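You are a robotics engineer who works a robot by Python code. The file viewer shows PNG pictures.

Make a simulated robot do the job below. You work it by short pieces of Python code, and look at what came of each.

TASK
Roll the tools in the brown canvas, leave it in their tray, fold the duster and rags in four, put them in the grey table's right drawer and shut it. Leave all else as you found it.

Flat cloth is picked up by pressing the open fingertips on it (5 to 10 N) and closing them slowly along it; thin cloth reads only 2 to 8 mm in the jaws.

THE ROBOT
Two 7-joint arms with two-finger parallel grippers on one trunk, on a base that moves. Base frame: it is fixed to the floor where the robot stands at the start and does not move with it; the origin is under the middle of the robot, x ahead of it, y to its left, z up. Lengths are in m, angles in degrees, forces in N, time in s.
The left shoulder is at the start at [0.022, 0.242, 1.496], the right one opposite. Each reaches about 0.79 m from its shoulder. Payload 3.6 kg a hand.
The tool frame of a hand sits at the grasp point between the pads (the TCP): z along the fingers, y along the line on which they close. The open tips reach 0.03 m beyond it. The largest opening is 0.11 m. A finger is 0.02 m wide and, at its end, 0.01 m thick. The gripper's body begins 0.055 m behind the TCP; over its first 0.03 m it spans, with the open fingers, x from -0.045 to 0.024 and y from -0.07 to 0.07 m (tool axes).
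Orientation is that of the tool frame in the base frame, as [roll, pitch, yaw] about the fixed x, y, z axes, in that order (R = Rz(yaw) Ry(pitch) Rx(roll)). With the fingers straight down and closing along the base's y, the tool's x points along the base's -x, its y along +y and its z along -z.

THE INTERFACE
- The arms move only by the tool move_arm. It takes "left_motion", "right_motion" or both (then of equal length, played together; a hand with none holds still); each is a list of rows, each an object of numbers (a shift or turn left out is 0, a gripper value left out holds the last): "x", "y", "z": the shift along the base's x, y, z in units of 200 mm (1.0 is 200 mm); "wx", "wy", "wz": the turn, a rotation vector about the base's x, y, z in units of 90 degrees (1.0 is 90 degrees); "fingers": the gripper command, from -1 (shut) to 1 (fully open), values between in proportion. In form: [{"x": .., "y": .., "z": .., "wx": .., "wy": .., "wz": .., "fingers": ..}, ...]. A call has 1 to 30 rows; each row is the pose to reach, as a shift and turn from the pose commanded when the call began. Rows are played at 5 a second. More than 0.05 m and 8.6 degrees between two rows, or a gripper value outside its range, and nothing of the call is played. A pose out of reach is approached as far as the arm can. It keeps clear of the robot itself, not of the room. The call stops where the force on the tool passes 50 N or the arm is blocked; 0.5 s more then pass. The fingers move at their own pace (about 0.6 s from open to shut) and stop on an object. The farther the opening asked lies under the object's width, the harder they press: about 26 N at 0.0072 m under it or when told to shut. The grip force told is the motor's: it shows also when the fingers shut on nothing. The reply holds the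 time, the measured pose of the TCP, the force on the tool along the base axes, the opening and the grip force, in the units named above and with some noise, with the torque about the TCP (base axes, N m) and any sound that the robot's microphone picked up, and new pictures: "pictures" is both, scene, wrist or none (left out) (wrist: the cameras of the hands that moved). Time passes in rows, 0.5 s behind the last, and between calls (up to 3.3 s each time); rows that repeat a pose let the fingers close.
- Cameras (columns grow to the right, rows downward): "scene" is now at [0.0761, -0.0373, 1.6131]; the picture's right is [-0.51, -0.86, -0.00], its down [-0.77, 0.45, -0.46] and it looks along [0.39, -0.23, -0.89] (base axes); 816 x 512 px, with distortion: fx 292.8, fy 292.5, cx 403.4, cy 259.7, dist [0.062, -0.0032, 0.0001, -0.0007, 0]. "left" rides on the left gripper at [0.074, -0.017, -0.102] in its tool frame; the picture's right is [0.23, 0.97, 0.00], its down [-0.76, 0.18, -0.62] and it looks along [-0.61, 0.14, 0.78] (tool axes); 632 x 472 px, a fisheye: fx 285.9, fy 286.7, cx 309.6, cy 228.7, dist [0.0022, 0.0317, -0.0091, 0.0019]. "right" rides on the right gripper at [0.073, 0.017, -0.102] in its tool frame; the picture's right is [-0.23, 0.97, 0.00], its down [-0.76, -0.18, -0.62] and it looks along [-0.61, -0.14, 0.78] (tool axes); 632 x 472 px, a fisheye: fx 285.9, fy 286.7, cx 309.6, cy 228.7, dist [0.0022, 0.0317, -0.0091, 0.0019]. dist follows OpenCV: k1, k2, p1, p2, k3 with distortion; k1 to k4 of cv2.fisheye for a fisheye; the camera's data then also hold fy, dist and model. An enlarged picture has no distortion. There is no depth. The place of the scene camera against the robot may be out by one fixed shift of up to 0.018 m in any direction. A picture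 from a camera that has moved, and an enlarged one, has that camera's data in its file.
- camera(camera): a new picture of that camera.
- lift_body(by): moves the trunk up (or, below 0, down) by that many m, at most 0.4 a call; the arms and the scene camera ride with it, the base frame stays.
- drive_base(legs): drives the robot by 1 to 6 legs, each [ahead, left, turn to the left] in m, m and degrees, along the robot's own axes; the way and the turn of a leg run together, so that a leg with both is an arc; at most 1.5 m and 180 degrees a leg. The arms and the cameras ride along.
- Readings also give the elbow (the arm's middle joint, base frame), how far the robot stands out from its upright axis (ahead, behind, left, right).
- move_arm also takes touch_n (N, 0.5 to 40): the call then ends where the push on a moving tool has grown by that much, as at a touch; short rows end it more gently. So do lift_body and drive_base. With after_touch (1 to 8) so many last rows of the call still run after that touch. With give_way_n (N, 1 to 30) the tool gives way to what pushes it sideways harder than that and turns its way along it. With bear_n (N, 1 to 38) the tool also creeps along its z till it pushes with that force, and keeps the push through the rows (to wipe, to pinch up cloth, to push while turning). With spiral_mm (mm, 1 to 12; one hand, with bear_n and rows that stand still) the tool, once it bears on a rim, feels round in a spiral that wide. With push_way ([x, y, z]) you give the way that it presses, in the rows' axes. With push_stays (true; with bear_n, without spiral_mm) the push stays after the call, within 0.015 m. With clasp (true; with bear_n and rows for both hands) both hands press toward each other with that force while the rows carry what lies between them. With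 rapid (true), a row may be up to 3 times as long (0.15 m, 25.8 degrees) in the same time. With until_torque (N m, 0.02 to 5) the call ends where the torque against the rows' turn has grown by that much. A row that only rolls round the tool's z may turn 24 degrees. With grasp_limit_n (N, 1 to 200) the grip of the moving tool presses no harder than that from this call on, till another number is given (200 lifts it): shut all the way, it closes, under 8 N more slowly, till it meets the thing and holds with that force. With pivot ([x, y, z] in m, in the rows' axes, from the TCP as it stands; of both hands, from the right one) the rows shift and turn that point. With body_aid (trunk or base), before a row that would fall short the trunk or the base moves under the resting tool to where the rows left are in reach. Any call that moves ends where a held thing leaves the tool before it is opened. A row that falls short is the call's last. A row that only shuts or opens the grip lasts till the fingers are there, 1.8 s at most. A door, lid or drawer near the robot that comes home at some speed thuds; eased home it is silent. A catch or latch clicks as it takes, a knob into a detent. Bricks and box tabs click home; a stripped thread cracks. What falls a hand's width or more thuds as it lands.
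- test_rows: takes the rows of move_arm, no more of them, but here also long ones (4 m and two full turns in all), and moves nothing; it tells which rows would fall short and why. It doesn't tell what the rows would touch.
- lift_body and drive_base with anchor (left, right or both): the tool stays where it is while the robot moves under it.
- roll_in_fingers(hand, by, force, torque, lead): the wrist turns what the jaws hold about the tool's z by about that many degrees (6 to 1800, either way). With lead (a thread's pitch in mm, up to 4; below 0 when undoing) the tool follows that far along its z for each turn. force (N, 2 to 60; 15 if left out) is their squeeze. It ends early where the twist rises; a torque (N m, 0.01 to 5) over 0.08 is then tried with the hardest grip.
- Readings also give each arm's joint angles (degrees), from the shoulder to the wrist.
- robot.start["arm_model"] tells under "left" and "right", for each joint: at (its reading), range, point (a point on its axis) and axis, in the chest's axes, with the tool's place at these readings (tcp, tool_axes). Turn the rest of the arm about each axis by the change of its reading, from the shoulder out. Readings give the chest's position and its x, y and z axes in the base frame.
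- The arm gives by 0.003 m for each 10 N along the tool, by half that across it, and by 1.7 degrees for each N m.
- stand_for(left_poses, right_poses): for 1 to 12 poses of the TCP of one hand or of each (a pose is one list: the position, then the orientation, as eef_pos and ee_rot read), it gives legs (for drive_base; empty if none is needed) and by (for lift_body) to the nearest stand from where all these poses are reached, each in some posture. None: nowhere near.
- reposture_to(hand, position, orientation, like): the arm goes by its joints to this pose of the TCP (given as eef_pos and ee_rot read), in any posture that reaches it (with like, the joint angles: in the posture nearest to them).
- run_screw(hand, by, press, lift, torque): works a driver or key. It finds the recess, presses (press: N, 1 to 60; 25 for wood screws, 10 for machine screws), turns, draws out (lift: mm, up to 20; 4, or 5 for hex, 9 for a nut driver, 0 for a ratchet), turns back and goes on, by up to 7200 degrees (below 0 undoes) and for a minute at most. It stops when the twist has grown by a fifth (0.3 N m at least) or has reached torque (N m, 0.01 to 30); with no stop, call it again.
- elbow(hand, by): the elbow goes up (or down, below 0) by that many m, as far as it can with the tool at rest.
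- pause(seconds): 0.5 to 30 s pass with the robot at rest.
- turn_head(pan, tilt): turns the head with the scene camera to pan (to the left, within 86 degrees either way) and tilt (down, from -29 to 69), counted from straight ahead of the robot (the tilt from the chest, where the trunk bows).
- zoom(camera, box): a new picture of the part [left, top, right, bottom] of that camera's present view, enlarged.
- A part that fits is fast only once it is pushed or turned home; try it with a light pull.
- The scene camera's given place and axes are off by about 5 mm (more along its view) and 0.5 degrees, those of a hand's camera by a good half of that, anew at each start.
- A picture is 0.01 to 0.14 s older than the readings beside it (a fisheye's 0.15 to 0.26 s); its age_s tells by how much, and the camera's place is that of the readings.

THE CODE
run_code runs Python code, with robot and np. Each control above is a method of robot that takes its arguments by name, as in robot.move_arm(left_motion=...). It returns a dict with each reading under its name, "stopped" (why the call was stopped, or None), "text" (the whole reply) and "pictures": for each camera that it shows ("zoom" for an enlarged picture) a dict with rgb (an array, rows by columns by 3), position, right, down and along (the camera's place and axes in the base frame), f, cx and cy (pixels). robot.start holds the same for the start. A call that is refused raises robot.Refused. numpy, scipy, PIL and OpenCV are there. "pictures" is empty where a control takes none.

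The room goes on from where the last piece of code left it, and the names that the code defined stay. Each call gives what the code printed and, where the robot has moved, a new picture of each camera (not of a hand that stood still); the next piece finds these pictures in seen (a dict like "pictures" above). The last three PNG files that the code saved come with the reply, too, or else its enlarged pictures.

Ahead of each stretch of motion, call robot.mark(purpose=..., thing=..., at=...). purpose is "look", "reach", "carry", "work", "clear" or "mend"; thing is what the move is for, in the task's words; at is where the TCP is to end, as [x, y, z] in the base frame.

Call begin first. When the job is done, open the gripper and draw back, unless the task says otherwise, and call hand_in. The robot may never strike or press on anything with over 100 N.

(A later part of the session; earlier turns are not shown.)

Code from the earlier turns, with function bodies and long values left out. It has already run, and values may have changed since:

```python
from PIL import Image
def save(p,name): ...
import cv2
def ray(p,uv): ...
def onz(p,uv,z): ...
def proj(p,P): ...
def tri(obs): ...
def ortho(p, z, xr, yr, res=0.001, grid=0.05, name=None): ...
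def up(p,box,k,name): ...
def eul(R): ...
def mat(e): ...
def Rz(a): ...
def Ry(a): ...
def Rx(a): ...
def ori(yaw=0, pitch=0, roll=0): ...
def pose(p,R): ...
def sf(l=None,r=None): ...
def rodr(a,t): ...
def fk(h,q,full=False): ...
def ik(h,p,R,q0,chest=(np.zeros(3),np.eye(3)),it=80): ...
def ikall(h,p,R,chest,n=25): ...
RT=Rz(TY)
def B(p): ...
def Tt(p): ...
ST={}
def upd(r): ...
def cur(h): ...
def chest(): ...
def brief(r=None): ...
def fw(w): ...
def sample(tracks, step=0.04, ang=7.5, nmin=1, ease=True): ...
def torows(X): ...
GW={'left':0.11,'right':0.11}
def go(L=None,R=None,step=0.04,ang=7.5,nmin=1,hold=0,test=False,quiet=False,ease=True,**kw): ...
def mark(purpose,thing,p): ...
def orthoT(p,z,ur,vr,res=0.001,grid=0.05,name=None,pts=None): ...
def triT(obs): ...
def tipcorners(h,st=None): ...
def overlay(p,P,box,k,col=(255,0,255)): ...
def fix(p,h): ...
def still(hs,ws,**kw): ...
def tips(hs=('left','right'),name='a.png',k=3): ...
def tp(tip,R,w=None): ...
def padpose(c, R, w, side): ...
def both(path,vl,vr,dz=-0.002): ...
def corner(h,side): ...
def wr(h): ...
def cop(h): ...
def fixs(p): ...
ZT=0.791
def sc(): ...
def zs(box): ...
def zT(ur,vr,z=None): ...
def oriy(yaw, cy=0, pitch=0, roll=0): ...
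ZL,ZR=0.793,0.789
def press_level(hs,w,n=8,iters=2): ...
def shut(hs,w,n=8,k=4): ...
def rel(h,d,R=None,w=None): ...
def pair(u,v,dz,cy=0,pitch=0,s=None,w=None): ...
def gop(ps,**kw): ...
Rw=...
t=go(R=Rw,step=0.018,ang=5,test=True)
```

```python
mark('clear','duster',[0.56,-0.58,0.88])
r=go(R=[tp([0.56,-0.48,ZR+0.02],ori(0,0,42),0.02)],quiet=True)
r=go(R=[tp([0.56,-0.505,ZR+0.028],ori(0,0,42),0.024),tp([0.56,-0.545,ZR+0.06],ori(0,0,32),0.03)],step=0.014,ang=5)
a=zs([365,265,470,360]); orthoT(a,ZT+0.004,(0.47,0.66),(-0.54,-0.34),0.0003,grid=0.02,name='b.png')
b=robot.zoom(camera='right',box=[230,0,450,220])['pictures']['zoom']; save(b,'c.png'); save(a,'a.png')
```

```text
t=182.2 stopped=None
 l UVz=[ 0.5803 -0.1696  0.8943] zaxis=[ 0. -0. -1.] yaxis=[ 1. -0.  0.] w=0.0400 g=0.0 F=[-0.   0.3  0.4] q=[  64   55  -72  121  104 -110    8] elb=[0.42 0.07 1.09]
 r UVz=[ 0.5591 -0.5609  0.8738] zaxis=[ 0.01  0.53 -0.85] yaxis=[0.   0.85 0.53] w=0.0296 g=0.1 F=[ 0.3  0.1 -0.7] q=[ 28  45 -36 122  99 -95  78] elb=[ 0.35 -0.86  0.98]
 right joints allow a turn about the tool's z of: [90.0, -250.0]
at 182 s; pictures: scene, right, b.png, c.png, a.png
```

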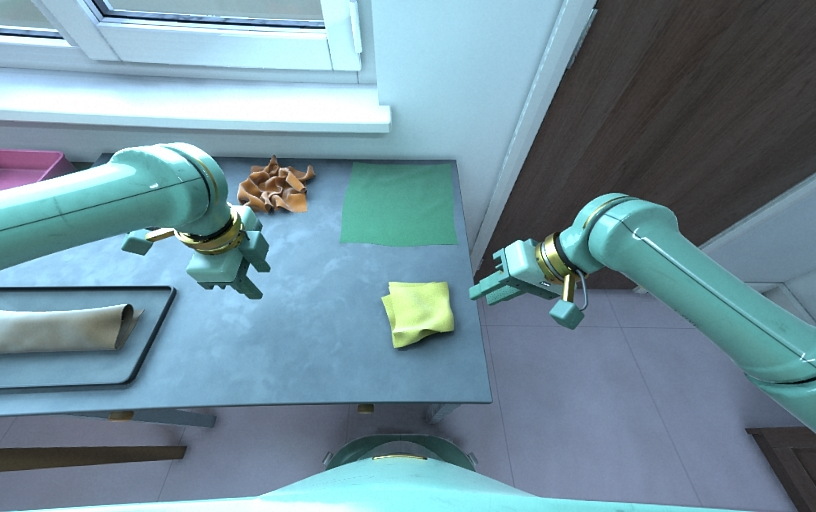

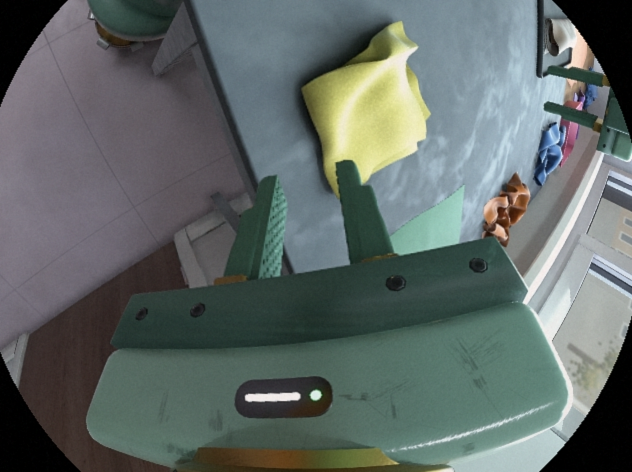

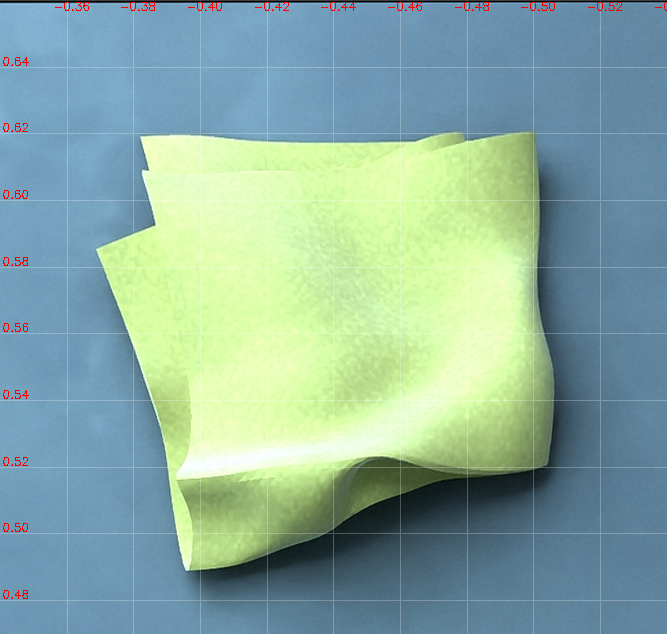

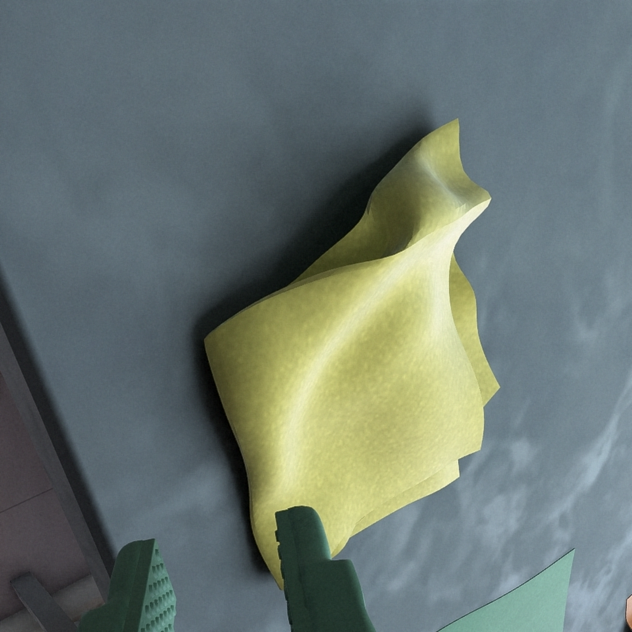

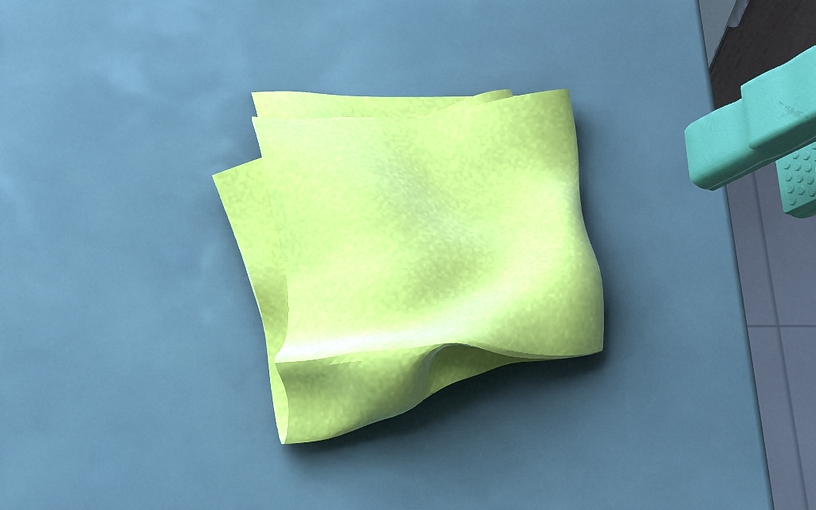

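```python
Rw=[tp([0.595,-0.47,ZR+0.065],ori(0,0,12),0.046),tp([0.6215,-0.4145,ZR+0.032],ori(0,0,0),0.046)]
mark('mend','duster',Rw[-1][0])
r=go(R=Rw,step=0.03)
pw=wr('right')
Image.fromarray(np.hstack([orthoT(pw,ZR+0.002,(0.56,0.66),(-0.48,-0.35),0.00025,grid=0.01),orthoT(pw,ZR+0.010,(0.56,0.66),(-0.48,-0.35),0.00025,grid=0.01)])).save('b.png')
```

```text
t=184.2 stopped=None
 l UVz=[ 0.5803 -0.1696  0.8944] zaxis=[ 0. -0. -1.] yaxis=[ 1. -0.  0.] w=0.0400 g=0.1 F=[-0.1  0.3  0.4] q=[  64   55  -72  121  104 -111    8] elb=[0.42 0.07 1.09]
 r UVz=[ 0.6223 -0.4142  0.8514] zaxis=[-0.01  0.   -1.  ] yaxis=[0. 1. 0.] w=0.0448 g=0.1 F=[ 0.  -0.2  0.1] q=[  59   10  -69   90   95 -126  114] elb=[ 0.5  -0.68  1.01]
 right joints allow a turn about the tool's z of: [60.0, -280.0]
at 184 s; pictures: scene, right, b.png
```

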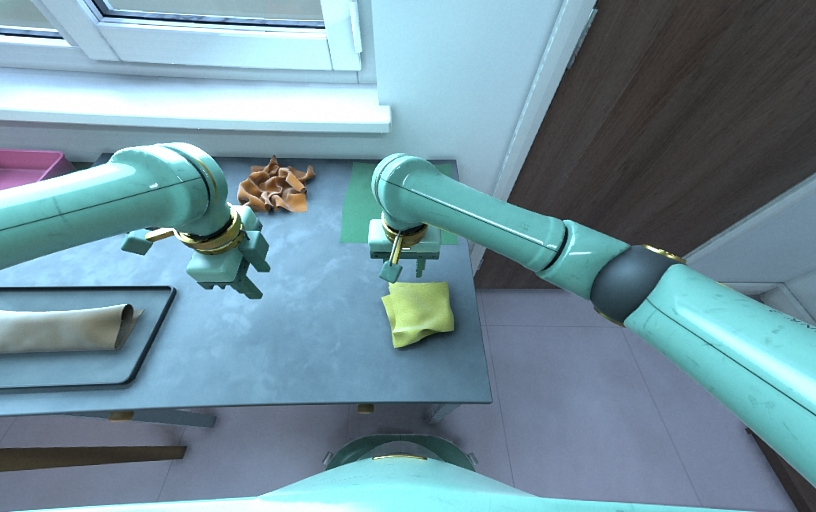

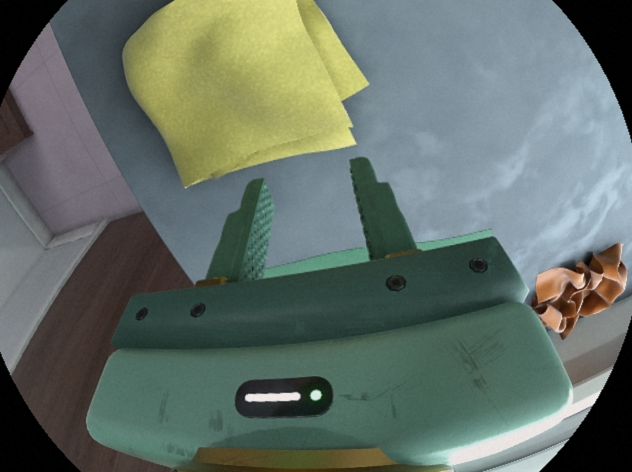

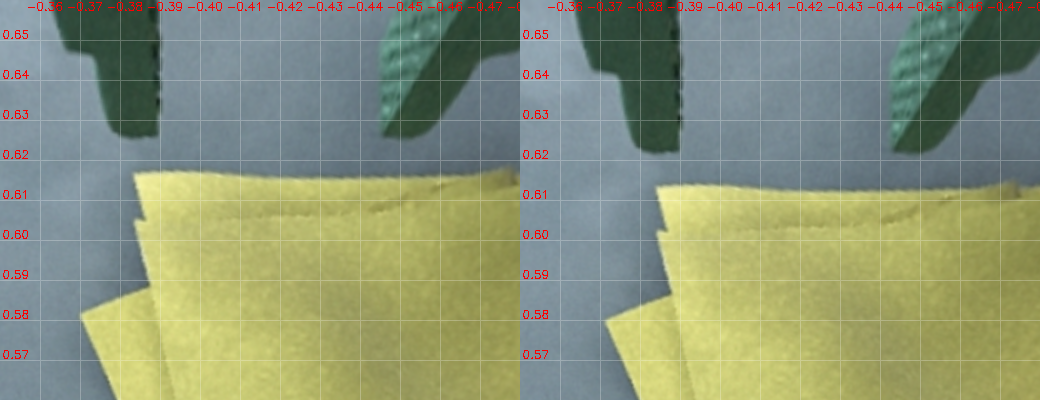

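```python
def shut1(hs,w,stay,n=8,k=8):
    # close with the finger on the side 'stay' (table direction) standing still
    rows={}
    for h in hs:
        R=mat(ST[h+'_ee_rot']); y=R[:,1].copy(); y[2]=0; st=stay[h] if isinstance(stay,dict) else stay
        y*=np.sign(y@B(st)); L=[]
        ww=w[h] if isinstance(w,dict) else w
        for i in range(1,k+1):
            wi=ww*(1-i/k); d=y*min(ww/2-0.002,(ww-wi)/2+ww/k/2)/0.2
            L.append(dict(x=float(d[0]),y=float(d[1]),fingers=fw(wi)))
        rows[h+'_motion']=L+[L[-1]]*2; GW[h]=0.0
    r=upd(robot.move_arm(**rows,bear_n=n)); brief(r); return r
Rw=[tp([0.6175,-0.414,ZR+0.012],ori(0,0),0.046),tp([0.6175,-0.414,ZR+0.004],ori(0,0),0.046)]
mark('mend','duster',Rw[-1][0])
r=go(R=Rw,step=0.01,quiet=True)
press_level(['right'],0.046,n=7,iters=2)
shut1(['right'],0.046,[0,-1,0],n=7)
tips(('right',))
```

```text
right press 7.4 share -1.21 z 0.7897
right press 6.1 share -1.04 z 0.7896
right press 6.1 share -0.90 z 0.7894
t=195.4 stopped=None
 l UVz=[ 0.5799 -0.1695  0.8946] zaxis=[ 0. -0. -1.] yaxis=[ 1. -0.  0.] w=0.0400 g=0.1 F=[-0.   0.3  0.3] q=[  64   55  -72  121  104 -111    8] elb=[0.42 0.07 1.09]
 r UVz=[ 0.6176 -0.4336  0.8197] zaxis=[-0.   -0.02 -1.  ] yaxis=[-0.01  1.   -0.02] w=0.0056 g=2.9 F=[-1.4  0.6  6.4] q=[  55   12  -70   90   90 -122  109] elb=[ 0.49 -0.69  0.99]
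 right joints allow a turn about the tool's z of: [60.0, -280.0]
at 195 s; pictures: scene, right, a.png
```

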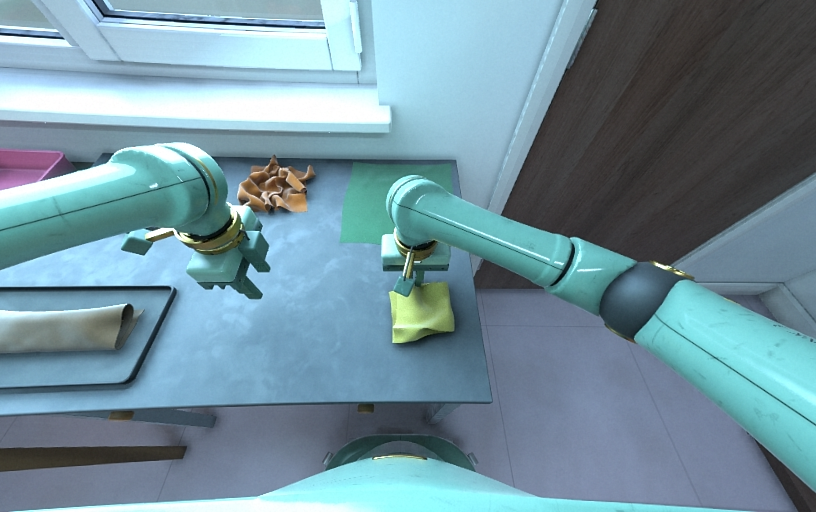

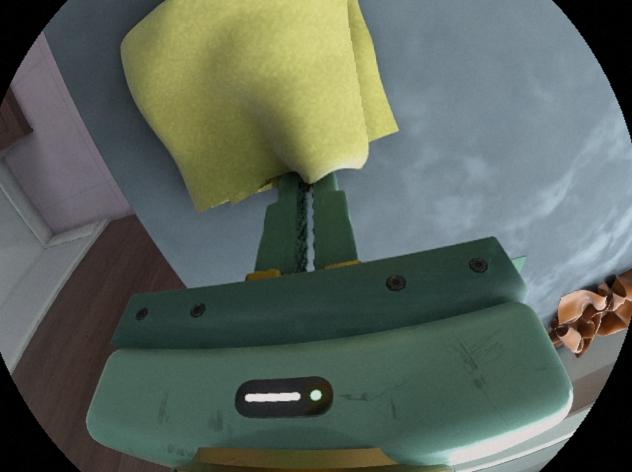

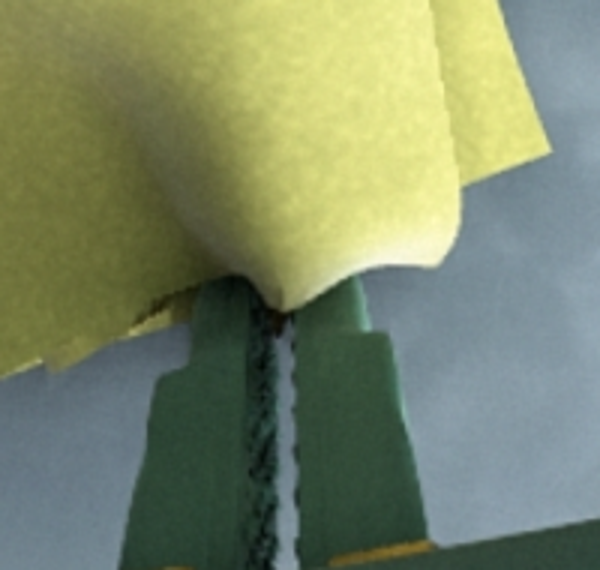

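```python
Rw=[tp([0.615,-0.434,ZR+0.04],ori(0,0)),tp([0.60,-0.43,ZR+0.11],ori(0,-5,8))]
mark('mend','duster',Rw[-1][0])
r=go(R=Rw,step=0.015,hold=1)
a=zs([350,235,480,365])
```

```text
t=197.7 stopped=None
 l UVz=[ 0.5803 -0.1696  0.8944] zaxis=[ 0. -0. -1.] yaxis=[ 1. -0.  0.] w=0.0400 g=0.1 F=[-0.1  0.2  0.1] q=[  64   55  -72  121  104 -111    8] elb=[0.42 0.07 1.09]
 r UVz=[ 0.5972 -0.4351  0.9262] zaxis=[ 0.09  0.14 -0.99] yaxis=[-0.01  0.99  0.14] w=0.0022 g=25.7 F=[-0.1  0.1 -0.3] q=[  62   20  -66  112  102 -126  123] elb=[ 0.51 -0.73  1.03]
 right joints allow a turn about the tool's z of: [50.0, -310.0]
at 198 s; pictures: scene, right, 238_zoom.png
```

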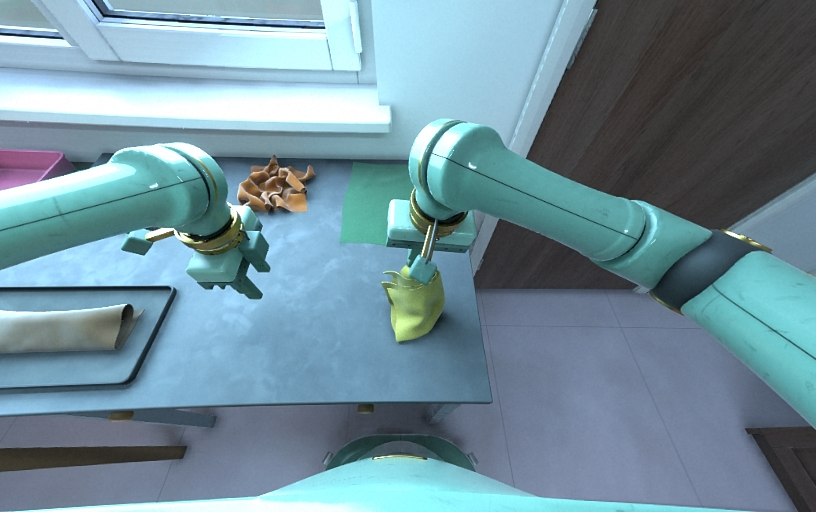

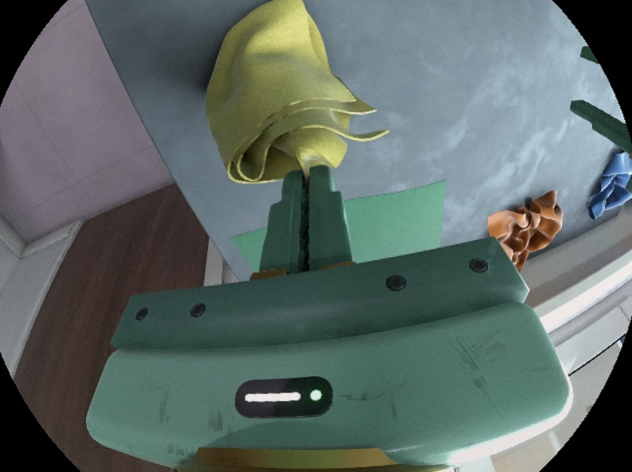

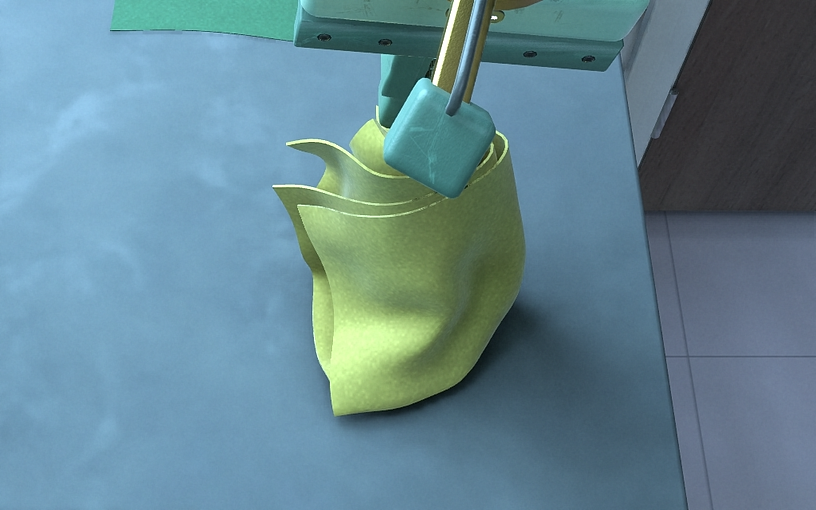

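```python
pw=wr('right'); 
zr=fix(robot.zoom(camera='right',box=[300,70,420,190])['pictures']['zoom'],'right'); save(zr,'a.png')
for n,u1,u2 in [('c3',(389,130),(286,143)),('c2',(376,111),(273,186)),('c1',(355,101),(298,206))]:
    print(n,triT([(pw,u1),(a,u2)]))
print(cur('right'))
```

```text
c3 (array([ 0.5867, -0.3801,  0.8894]), [0.0031, 0.0031])
c2 (array([ 0.5918, -0.3714,  0.8435]), [0.0016, 0.0016])
c1 (array([ 0.5831, -0.3836,  0.8397]), [0.0021, 0.0021])
(array([ 0.5972, -0.4351,  0.9262]), array([[-0.991 ,  0.0854,  0.1034],
       [ 0.0989,  0.9862,  0.133 ],
       [-0.0906,  0.142 , -0.9857]]))
at 199 s; pictures: a.png
```

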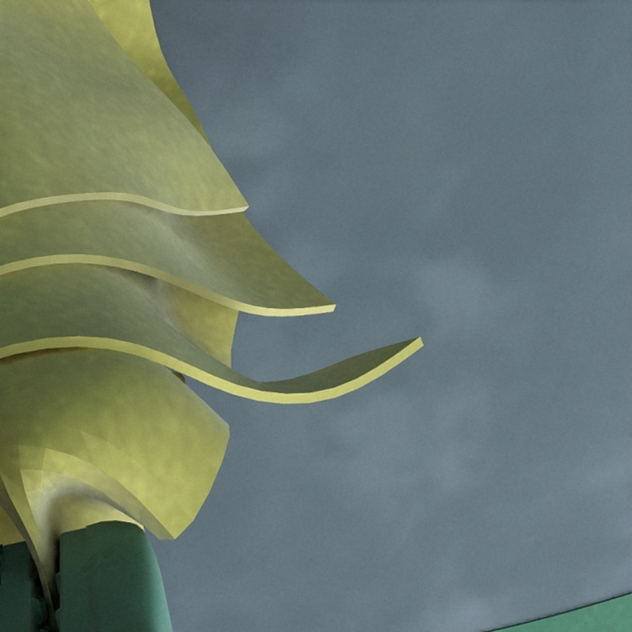

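```python
RL=ori(-90,0,-68)
Lw=[tp([0.585,-0.24,0.885],ori(-90,0,-35),0.034),tp([0.59,-0.335,0.897],RL,0.03)]
t=go(L=Lw,step=0.03,test=True)
if 'every row' in t['text']:
    mark('mend','duster',Lw[-1][0])
    r=go(L=Lw,step=0.03)
    zl=fix(robot.zoom(camera='left',box=[230,60,410,240])['pictures']['zoom'],'left'); save(zl,'a.png')
```

```text
11 rows: every row is in reach
t=201.4 stopped=None
 l UVz=[ 0.5906 -0.3072  0.9089] zaxis=[-0.   -0.93 -0.37] yaxis=[ 1. -0. -0.] w=0.0311 g=0.2 F=[-0.8  0.   0. ] q=[ 33  48 -46 108 127 -59 -55] elb=[0.37 0.05 1.  ]
 r UVz=[ 0.5973 -0.435   0.9262] zaxis=[ 0.09  0.14 -0.99] yaxis=[-0.01  0.99  0.14] w=0.0022 g=25.9 F=[-0.1  0.1 -0.4] q=[  62   20  -66  112  102 -126  123] elb=[ 0.51 -0.73  1.03]
 left joints allow a turn about the tool's z of: [130.0, -260.0]
at 201 s; pictures: scene, left, a.png
```

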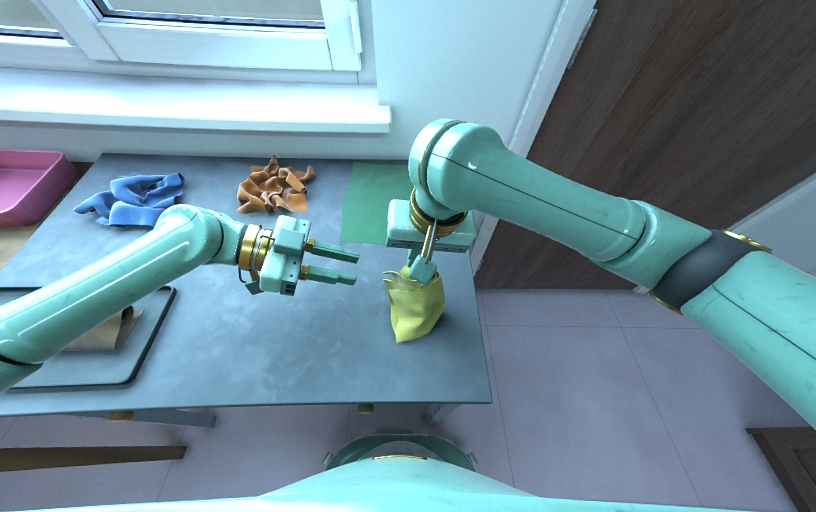

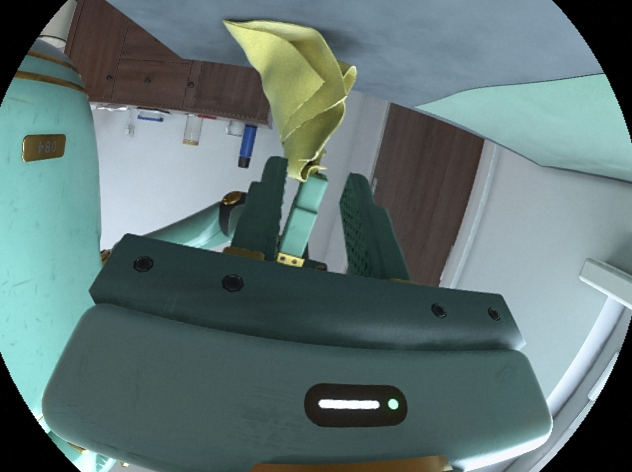

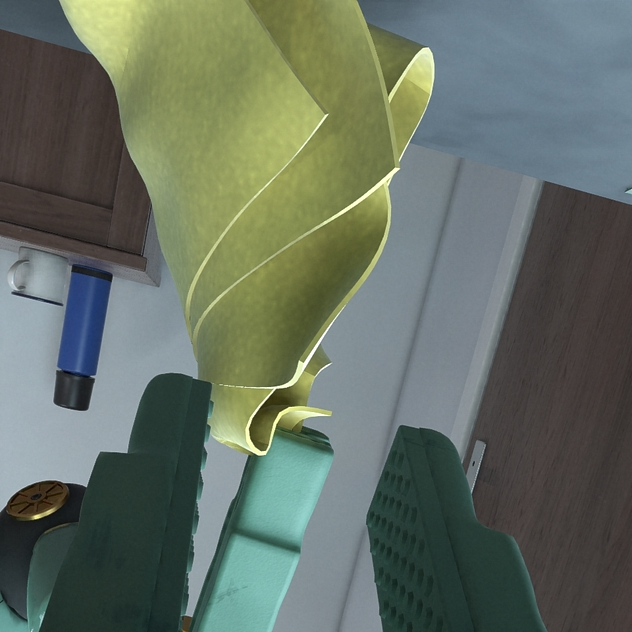

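```python
for n,u1,u2,u3 in [('c3',(422,341),(286,143),(300,366)),('c3b',(422,341),(286,143),(293,384)),('c2',(335,307),(273,186),(398,168)),('c1',(247,208),(298,206),(327,114))]:
    print(n,triT([(zr,u1),(a,u2),(zl,u3)]),triT([(zr,u1),(zl,u3)]))
print('c3 bend',triT([(zr,(280,398)),(zl,(262,387))]))
print('c4',triT([(zr,(175,538)),(zl,(332,414))]),triT([(zr,(175,538)),(zl,(328,362))]),triT([(zr,(228,432)),(zl,(328,362))]))
```

```text
c3 (array([ 0.5913, -0.3785,  0.8826]), [0.0049, 0.0025, 0.0024]) (array([ 0.5903, -0.3776,  0.8818]), [0.0036, 0.0036])
c3b (array([ 0.59  , -0.3791,  0.8861]), [0.0052, 0.0019, 0.0034]) (array([ 0.5892, -0.3788,  0.8855]), [0.0043, 0.0043])
c2 (array([ 0.5999, -0.373 ,  0.8388]), [0.0031, 0.0045, 0.0046]) (array([ 0.6016, -0.3758,  0.8395]), [0.0029, 0.0029])
c1 (array([ 0.5869, -0.3841,  0.8319]), [0.0041, 0.0029, 0.0016]) (array([ 0.5861, -0.3862,  0.8311]), [0.0026, 0.0026])
c3 bend (array([ 0.5863, -0.3984,  0.8897]), [0.0018, 0.0018])
c4 (array([ 0.6041, -0.4128,  0.8911]), [0.0053, 0.0053]) (array([ 0.6044, -0.4127,  0.8813]), [0.0001, 0.0001]) (array([ 0.5984, -0.4021,  0.8788]), [0.0051, 0.0051])
at 201 s; pictures: none, as the robot has not moved
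```

```python
Lw=[tp([0.589,-0.37,0.885],RL,0.027),tp([0.589,-0.397,0.876],RL,0.027)]
mark('mend','duster',Lw[-1][0])
r=go(L=Lw,step=0.014,quiet=True)
r=still(['left'],[0.0]); brief(r)
zl=robot.zoom(camera='left',box=[230,60,410,240])['pictures']['zoom']
a=zs([340,235,470,355])
```

```text
t=203.8 stopped=None
 l UVz=[ 0.5887 -0.3691  0.8871] zaxis=[-0.   -0.93 -0.38] yaxis=[ 1. -0.  0.] w=0.0019 g=25.8 F=[-0.9 -0.1  0.1] q=[ 34  39 -52 105 116 -54 -51] elb=[0.38 0.01 0.97]
 r UVz=[ 0.5972 -0.4351  0.9261] zaxis=[ 0.09  0.14 -0.99] yaxis=[-0.01  0.99  0.14] w=0.0022 g=26.4 F=[-0.2 -0.  -0.3] q=[  62   20  -66  112  102 -126  123] elb=[ 0.51 -0.73  1.03]
 left joints allow a turn about the tool's z of: [130.0, -270.0]
at 204 s; pictures: scene, left, 248_zoom.png, 249_zoom.png
```

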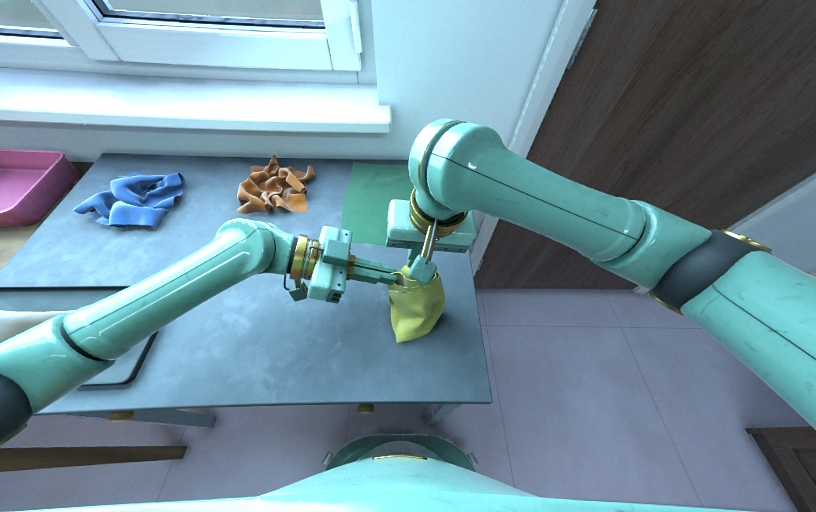

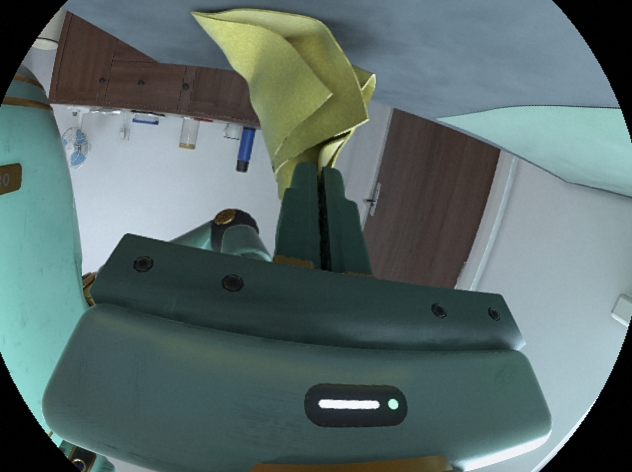

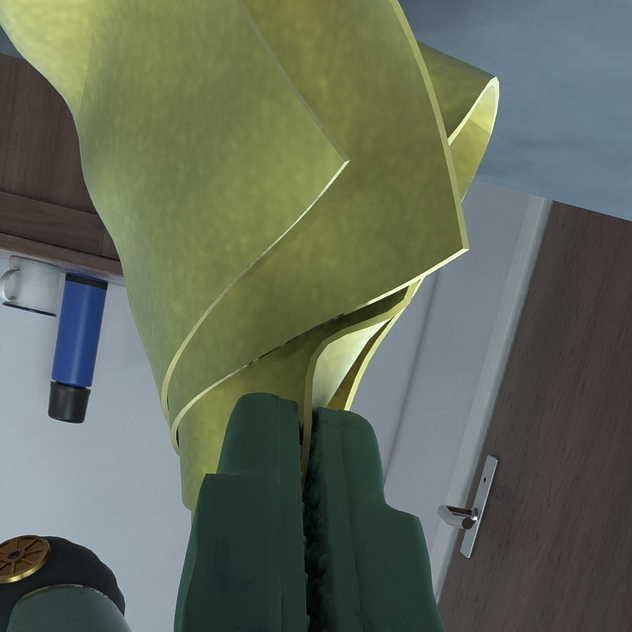

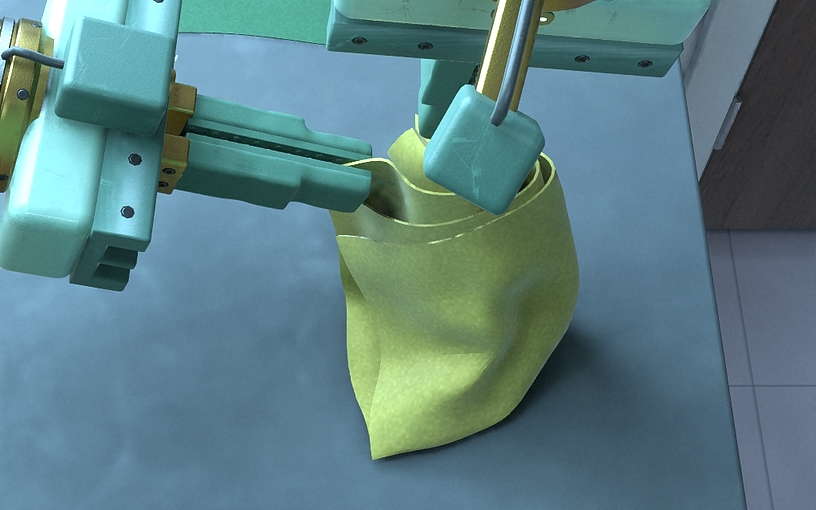

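```python
Lw=[tp([0.565,-0.375,0.905],Ry(0)@ori(-115,0,-62)),tp([0.575,-0.335,0.97],ori(-165,0,-48)),tp([0.63,-0.305,1.04],ori(-215,-5,-35)),tp([0.665,-0.298,1.07],ori(-225,-12,-30))]
Rw=[tp([0.61,-0.44,0.925],ori(0,-5,14)),tp([0.635,-0.47,0.985],ori(0,-6,28)),tp([0.655,-0.50,1.045],ori(0,-9,40)),tp([0.665,-0.512,1.062],ori(0,-12,45))]
t=go(L=Lw,R=Rw,step=0.025,test=True)
if 'every row' in t['text']:
    mark('mend','duster',Lw[-1][0])
    r=go(L=Lw,R=Rw,step=0.025,hold=2)
    a=zs([280,100,520,300])
```

```text
21 rows: every row is in reach
t=208.9 stopped=None
 l UVz=[ 0.659  -0.2858  1.095 ] zaxis=[ 0.18 -0.5  -0.84] yaxis=[-0.77 -0.61  0.2 ] w=0.0019 g=25.8 F=[-1.1 -6.8 -0.3] q=[  74   41  -47  114  120 -108 -129] elb=[0.49 0.02 1.11]
 r UVz=[ 0.6605 -0.5318  1.0816] zaxis=[ 0.15  0.71 -0.69] yaxis=[-0.14  0.7   0.7 ] w=0.0022 g=26.5 F=[ 0.8  7.2 -1.2] q=[  54   34  -26  113  119 -108   86] elb=[ 0.46 -0.82  1.03]
 left joints allow a turn about the tool's z of: [70.0, -320.0] | right joints allow a turn about the tool's z of: [100.0, -290.0]
at 209 s; pictures: scene, right, left, 253_zoom.png
```

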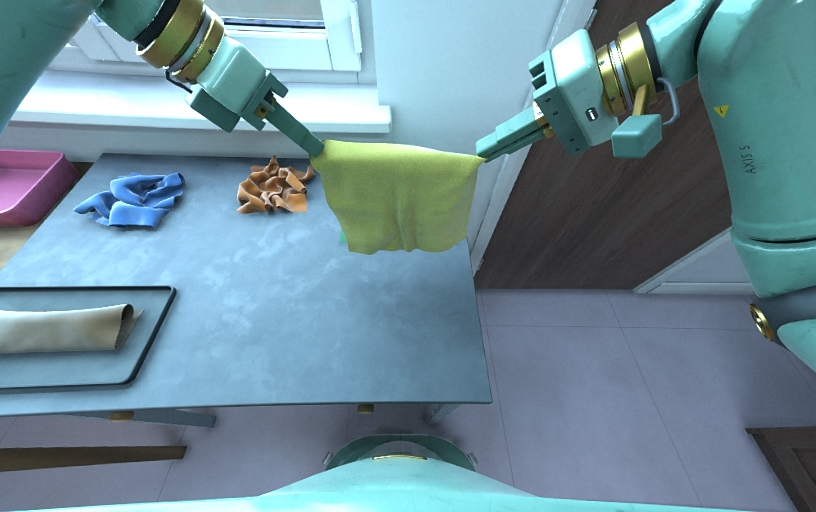

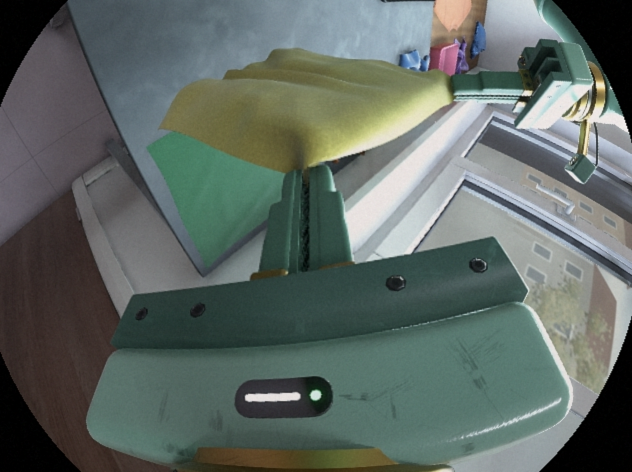

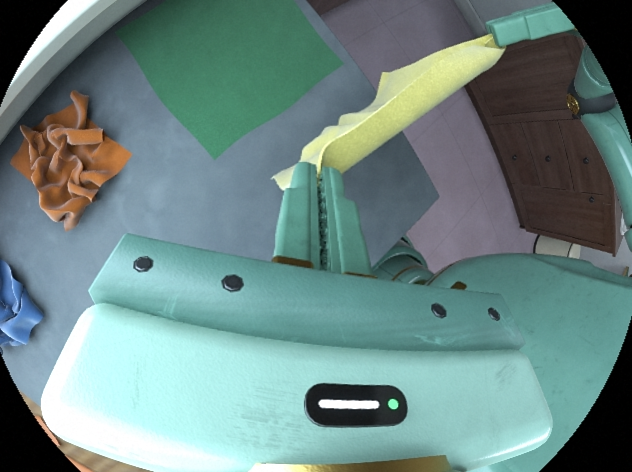

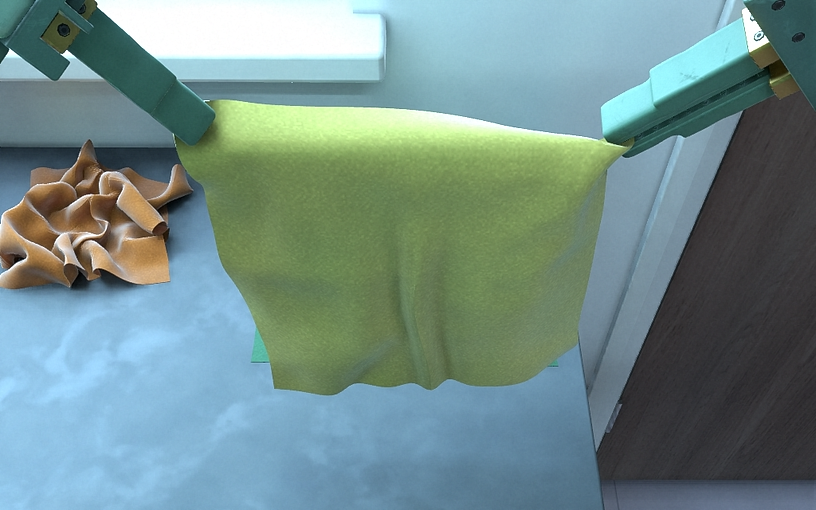

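```python
def tipof(h):
    p,R=cur(h); return p+0.03*(RT.T@R)[:,2]
def onU(p,uv,U):
    d=Tt(ray(p,uv)); o=Tt(p['position']); return o+d*((U-o[0])/d[:,0])[:,None]
print(tipof('left'),tipof('right'))
print(onU(a,[(274,389),(430,389),(520,386),(578,345),(210,100),(628,145)],0.665))
pw=wr('right'); pl_=wr('left')
print(triT([(a,(274,389)),(pw,(275,49))]),triT([(a,(274,389)),(pl_,(274,179))]))
print(triT([(pw,(160,130)),(pl_,(382,72))]))
```

```text
[ 0.6644 -0.3009  1.0697] [ 0.6651 -0.5104  1.061 ]
[[ 0.665  -0.3026  0.8311]
 [ 0.665  -0.4229  0.8313]
 [ 0.665  -0.4919  0.8356]
 [ 0.665  -0.5267  0.8882]
 [ 0.665  -0.3123  1.0867]
 [ 0.665  -0.5212  1.0603]]
(array([ 0.6628, -0.3062,  0.8146]), [0.0124, 0.0124]) (array([ 0.648 , -0.3111,  0.8588]), [0.0026, 0.0026])
(array([ 0.6727, -0.5259,  0.8749]), [0.001, 0.001])
at 211 s; pictures: none, as the robot has not moved
```

```python
Lw=[tp([0.655,-0.315,1.105],ori(-240,-12,-36)),tp([0.64,-0.33,1.14],ori(-255,-12,-42))]
Rw=[tp([0.655,-0.485,1.03],ori(0,-6,55)),tp([0.64,-0.42,0.965],ori(0,0,65))]
t=go(L=Lw,R=Rw,step=0.025,test=True)
if 'every row' in t['text']:
    mark('mend','duster',Rw[-1][0])
    r=go(L=Lw,R=Rw,step=0.025,quiet=True)
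    r=still(['right'],[0.03])
    Rw=[tp([0.64,-0.45,0.965],ori(20,0,68),0.04),tp([0.63,-0.50,0.94],ori(90,0,75),0.04)]
    r=go(R=Rw,step=0.025,hold=3)
    a=zs([260,60,500,300])
```

```text
7 rows: every row is in reach
t=216.8 stopped=None
 l UVz=[ 0.6357 -0.3074  1.1612] zaxis=[ 0.16 -0.67 -0.73] yaxis=[-0.98 -0.2  -0.03] w=0.0019 g=25.8 F=[-0.4 -0.1 -0.4] q=[  73   37  -36  116  127 -108 -154] elb=[0.5  0.01 1.11]
 r UVz=[ 0.6303 -0.5292  0.948 ] zaxis=[-0.    0.97 -0.26] yaxis=[-1. -0.  0.] w=0.0392 g=0.1 F=[ 0.6  0.6 -1.7] q=[  22   12    1  100  127 -116  -28] elb=[ 0.36 -0.71  0.91]
 right joints allow a turn about the tool's z of: [250.0, -170.0]
at 217 s; pictures: scene, right, left, 261_zoom.png
```

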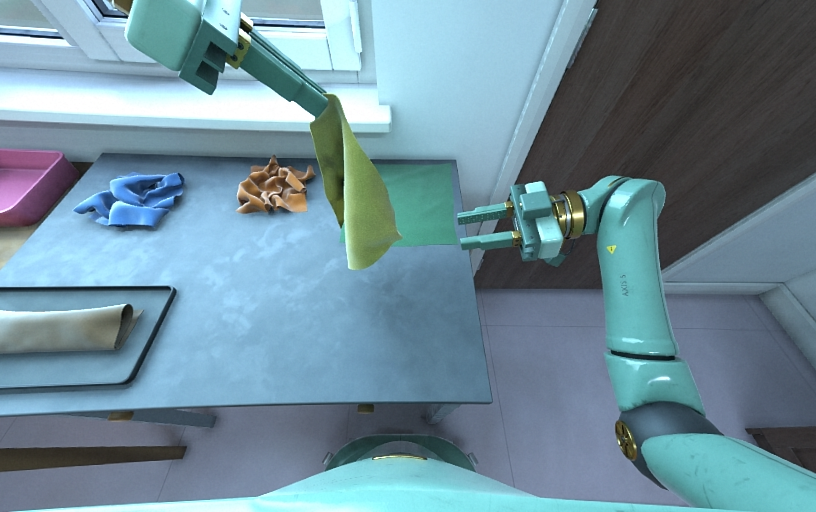

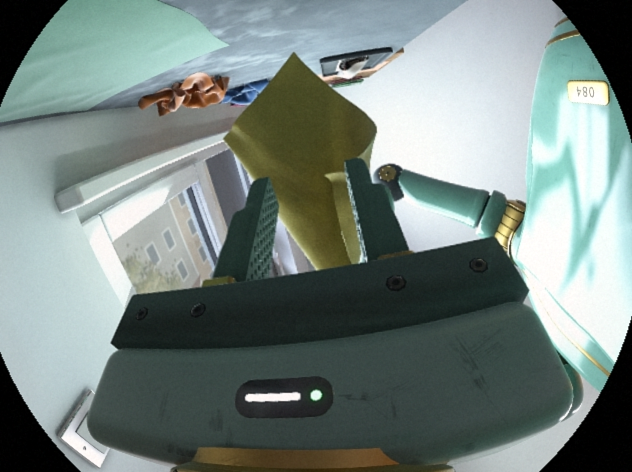

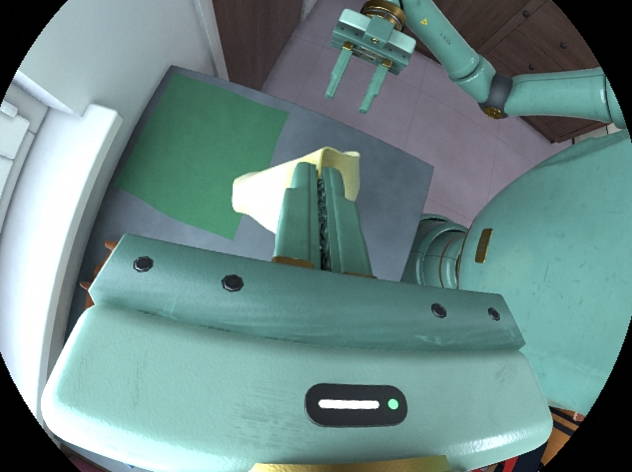

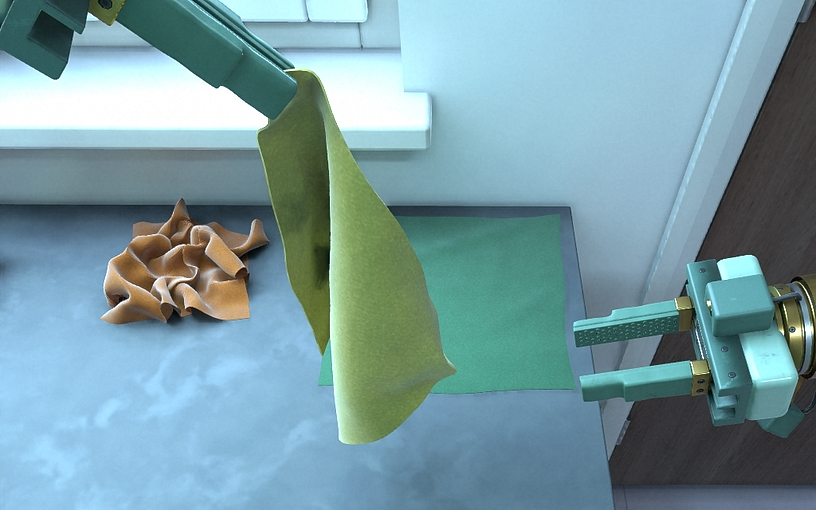

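```python
zr=fix(robot.zoom(camera='right',box=[240,100,420,280])['pictures']['zoom'],'right')
a2=zs([360,195,430,265])
def epi(p_from,uv,p_to,dists):
    d=ray(p_from,uv)[0]; return proj(p_to,p_from['position']+np.array(dists)[:,None]*d)
im=zr['rgb'].copy()
ds=np.arange(0.38,0.52,0.01)
for (u,v),dd in zip(epi(a,(456,371),zr,ds),ds): cv2.circle(im,(int(u),int(v)),2,(255,0,255),-1)
Image.fromarray(np.clip(im.astype(float)*1.3,0,255).astype(np.uint8)).save('a.png'); save(a2,'b.png')
```

```text
at 220 s; pictures: a.png, b.png
```

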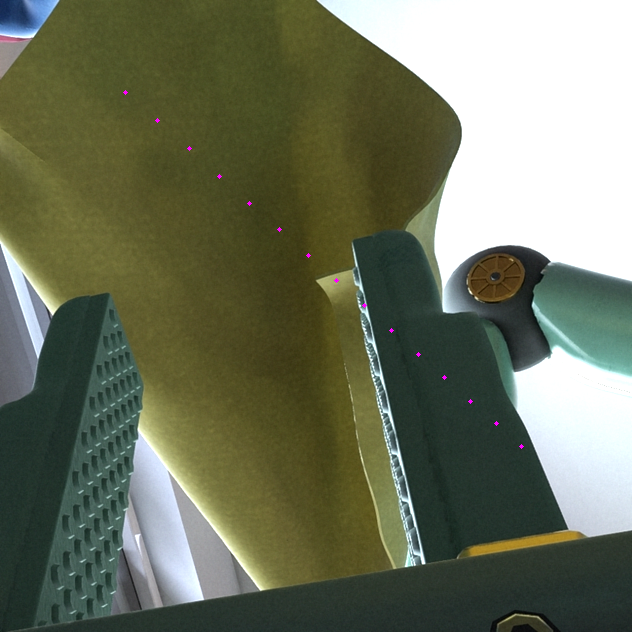

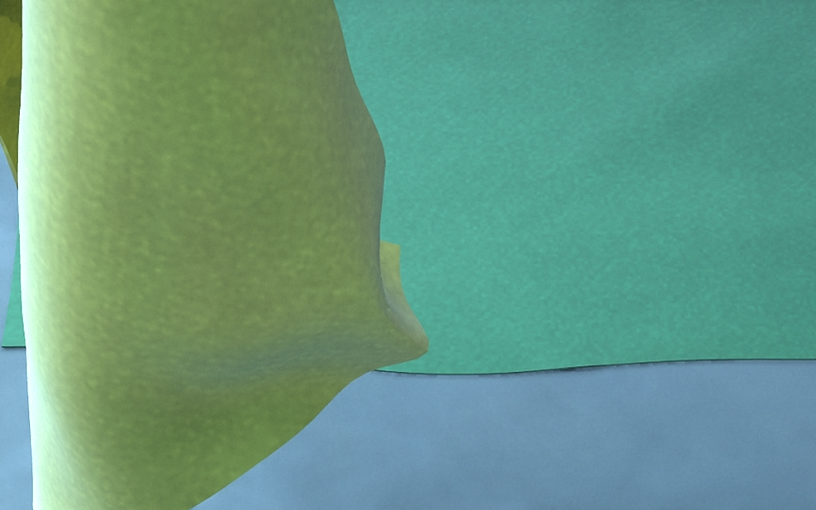

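```python
print('c4',triT([(zr,(316,279)),(a2,(398,243))]))
pf=wr('right'); 
print('bottom',triT([(pf,(295,52)),(a,(325,352))]), 'c2',triT([(pf,(224,139)),(a,(287,280))]))
def along(p,uv,ds): return Tt(p['position']+np.array(ds)[:,None]*ray(p,uv)[0])
print(along(a2,(428,350),[0.42,0.43,0.44,0.45]))
print(along(a2,(384,160),[0.40,0.41,0.42,0.43,0.44]), proj(zr,B(along(a2,(384,160),[0.40,0.41,0.42,0.43,0.44]))))
```

```text
c4 (array([ 0.6215, -0.3968,  0.9609]), [0.0031, 0.0031])
bottom (array([ 0.6638, -0.2997,  0.8527]), [0.0388, 0.0388]) c2 (array([ 0.7569, -0.2612,  0.906 ]), [0.0037, 0.0037])
[[ 0.5874 -0.4042  0.9756]
 [ 0.5932 -0.404   0.9674]
 [ 0.5989 -0.4038  0.9592]
 [ 0.6047 -0.4036  0.9511]]
[[ 0.6035 -0.3965  1.0136]
 [ 0.61   -0.3961  1.006 ]
 [ 0.6164 -0.3957  0.9984]
 [ 0.6229 -0.3953  0.9907]
 [ 0.6294 -0.3949  0.9831]] [[402.0079 445.7928]
 [376.2358 426.0717]
 [350.1435 406.1055]
 [323.7251 385.8897]
 [296.9743 365.4196]]
at 221 s; pictures: none, as the robot has not moved
```

```python
Rl=Rz(-35)@cur('left')[1]
RRg=oriy(90,28,0,75)
Lw=[tp([0.60,-0.335,1.14],Rl)]; Rw=[tp([0.605,-0.455,0.965],RRg,0.04)]
t=go(L=Lw,R=Rw,step=0.02,ang=4,test=True)
if 'every row' in t['text']:
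    mark('mend','duster',Rw[-1][0])
    r=go(L=Lw,R=Rw,step=0.02,ang=4,hold=2)
    r=upd(robot.pause(seconds=1.0))
    zr=fix(robot.zoom(camera='right',box=[220,90,400,270])['pictures']['zoom'],'right')
    a2=zs([300,170,470,300])
```

```text
10 rows: every row is in reach
t=223.6 stopped=None
 l UVz=[ 0.608  -0.316   1.1627] zaxis=[-0.25 -0.63 -0.73] yaxis=[-0.92  0.4  -0.03] w=0.0019 g=26.0 F=[-0.7  0.1 -0.2] q=[  73   27  -33  103  156 -133 -169] elb=[ 0.52 -0.04  1.1 ]
 r UVz=[ 0.6186 -0.4808  0.9733] zaxis=[-0.45  0.85 -0.26] yaxis=[-0.89 -0.46 -0.  ] w=0.0392 g=0.1 F=[ 1.5  0.4 -2. ] q=[  39   15  -19   85  150 -131  -25] elb=[ 0.43 -0.72  0.95]
 left joints allow a turn about the tool's z of: [10.0, -360.0] | right joints allow a turn about the tool's z of: [230.0, -170.0]
at 225 s; pictures: scene, right, left, 269_zoom.png, 270_zoom.png
```

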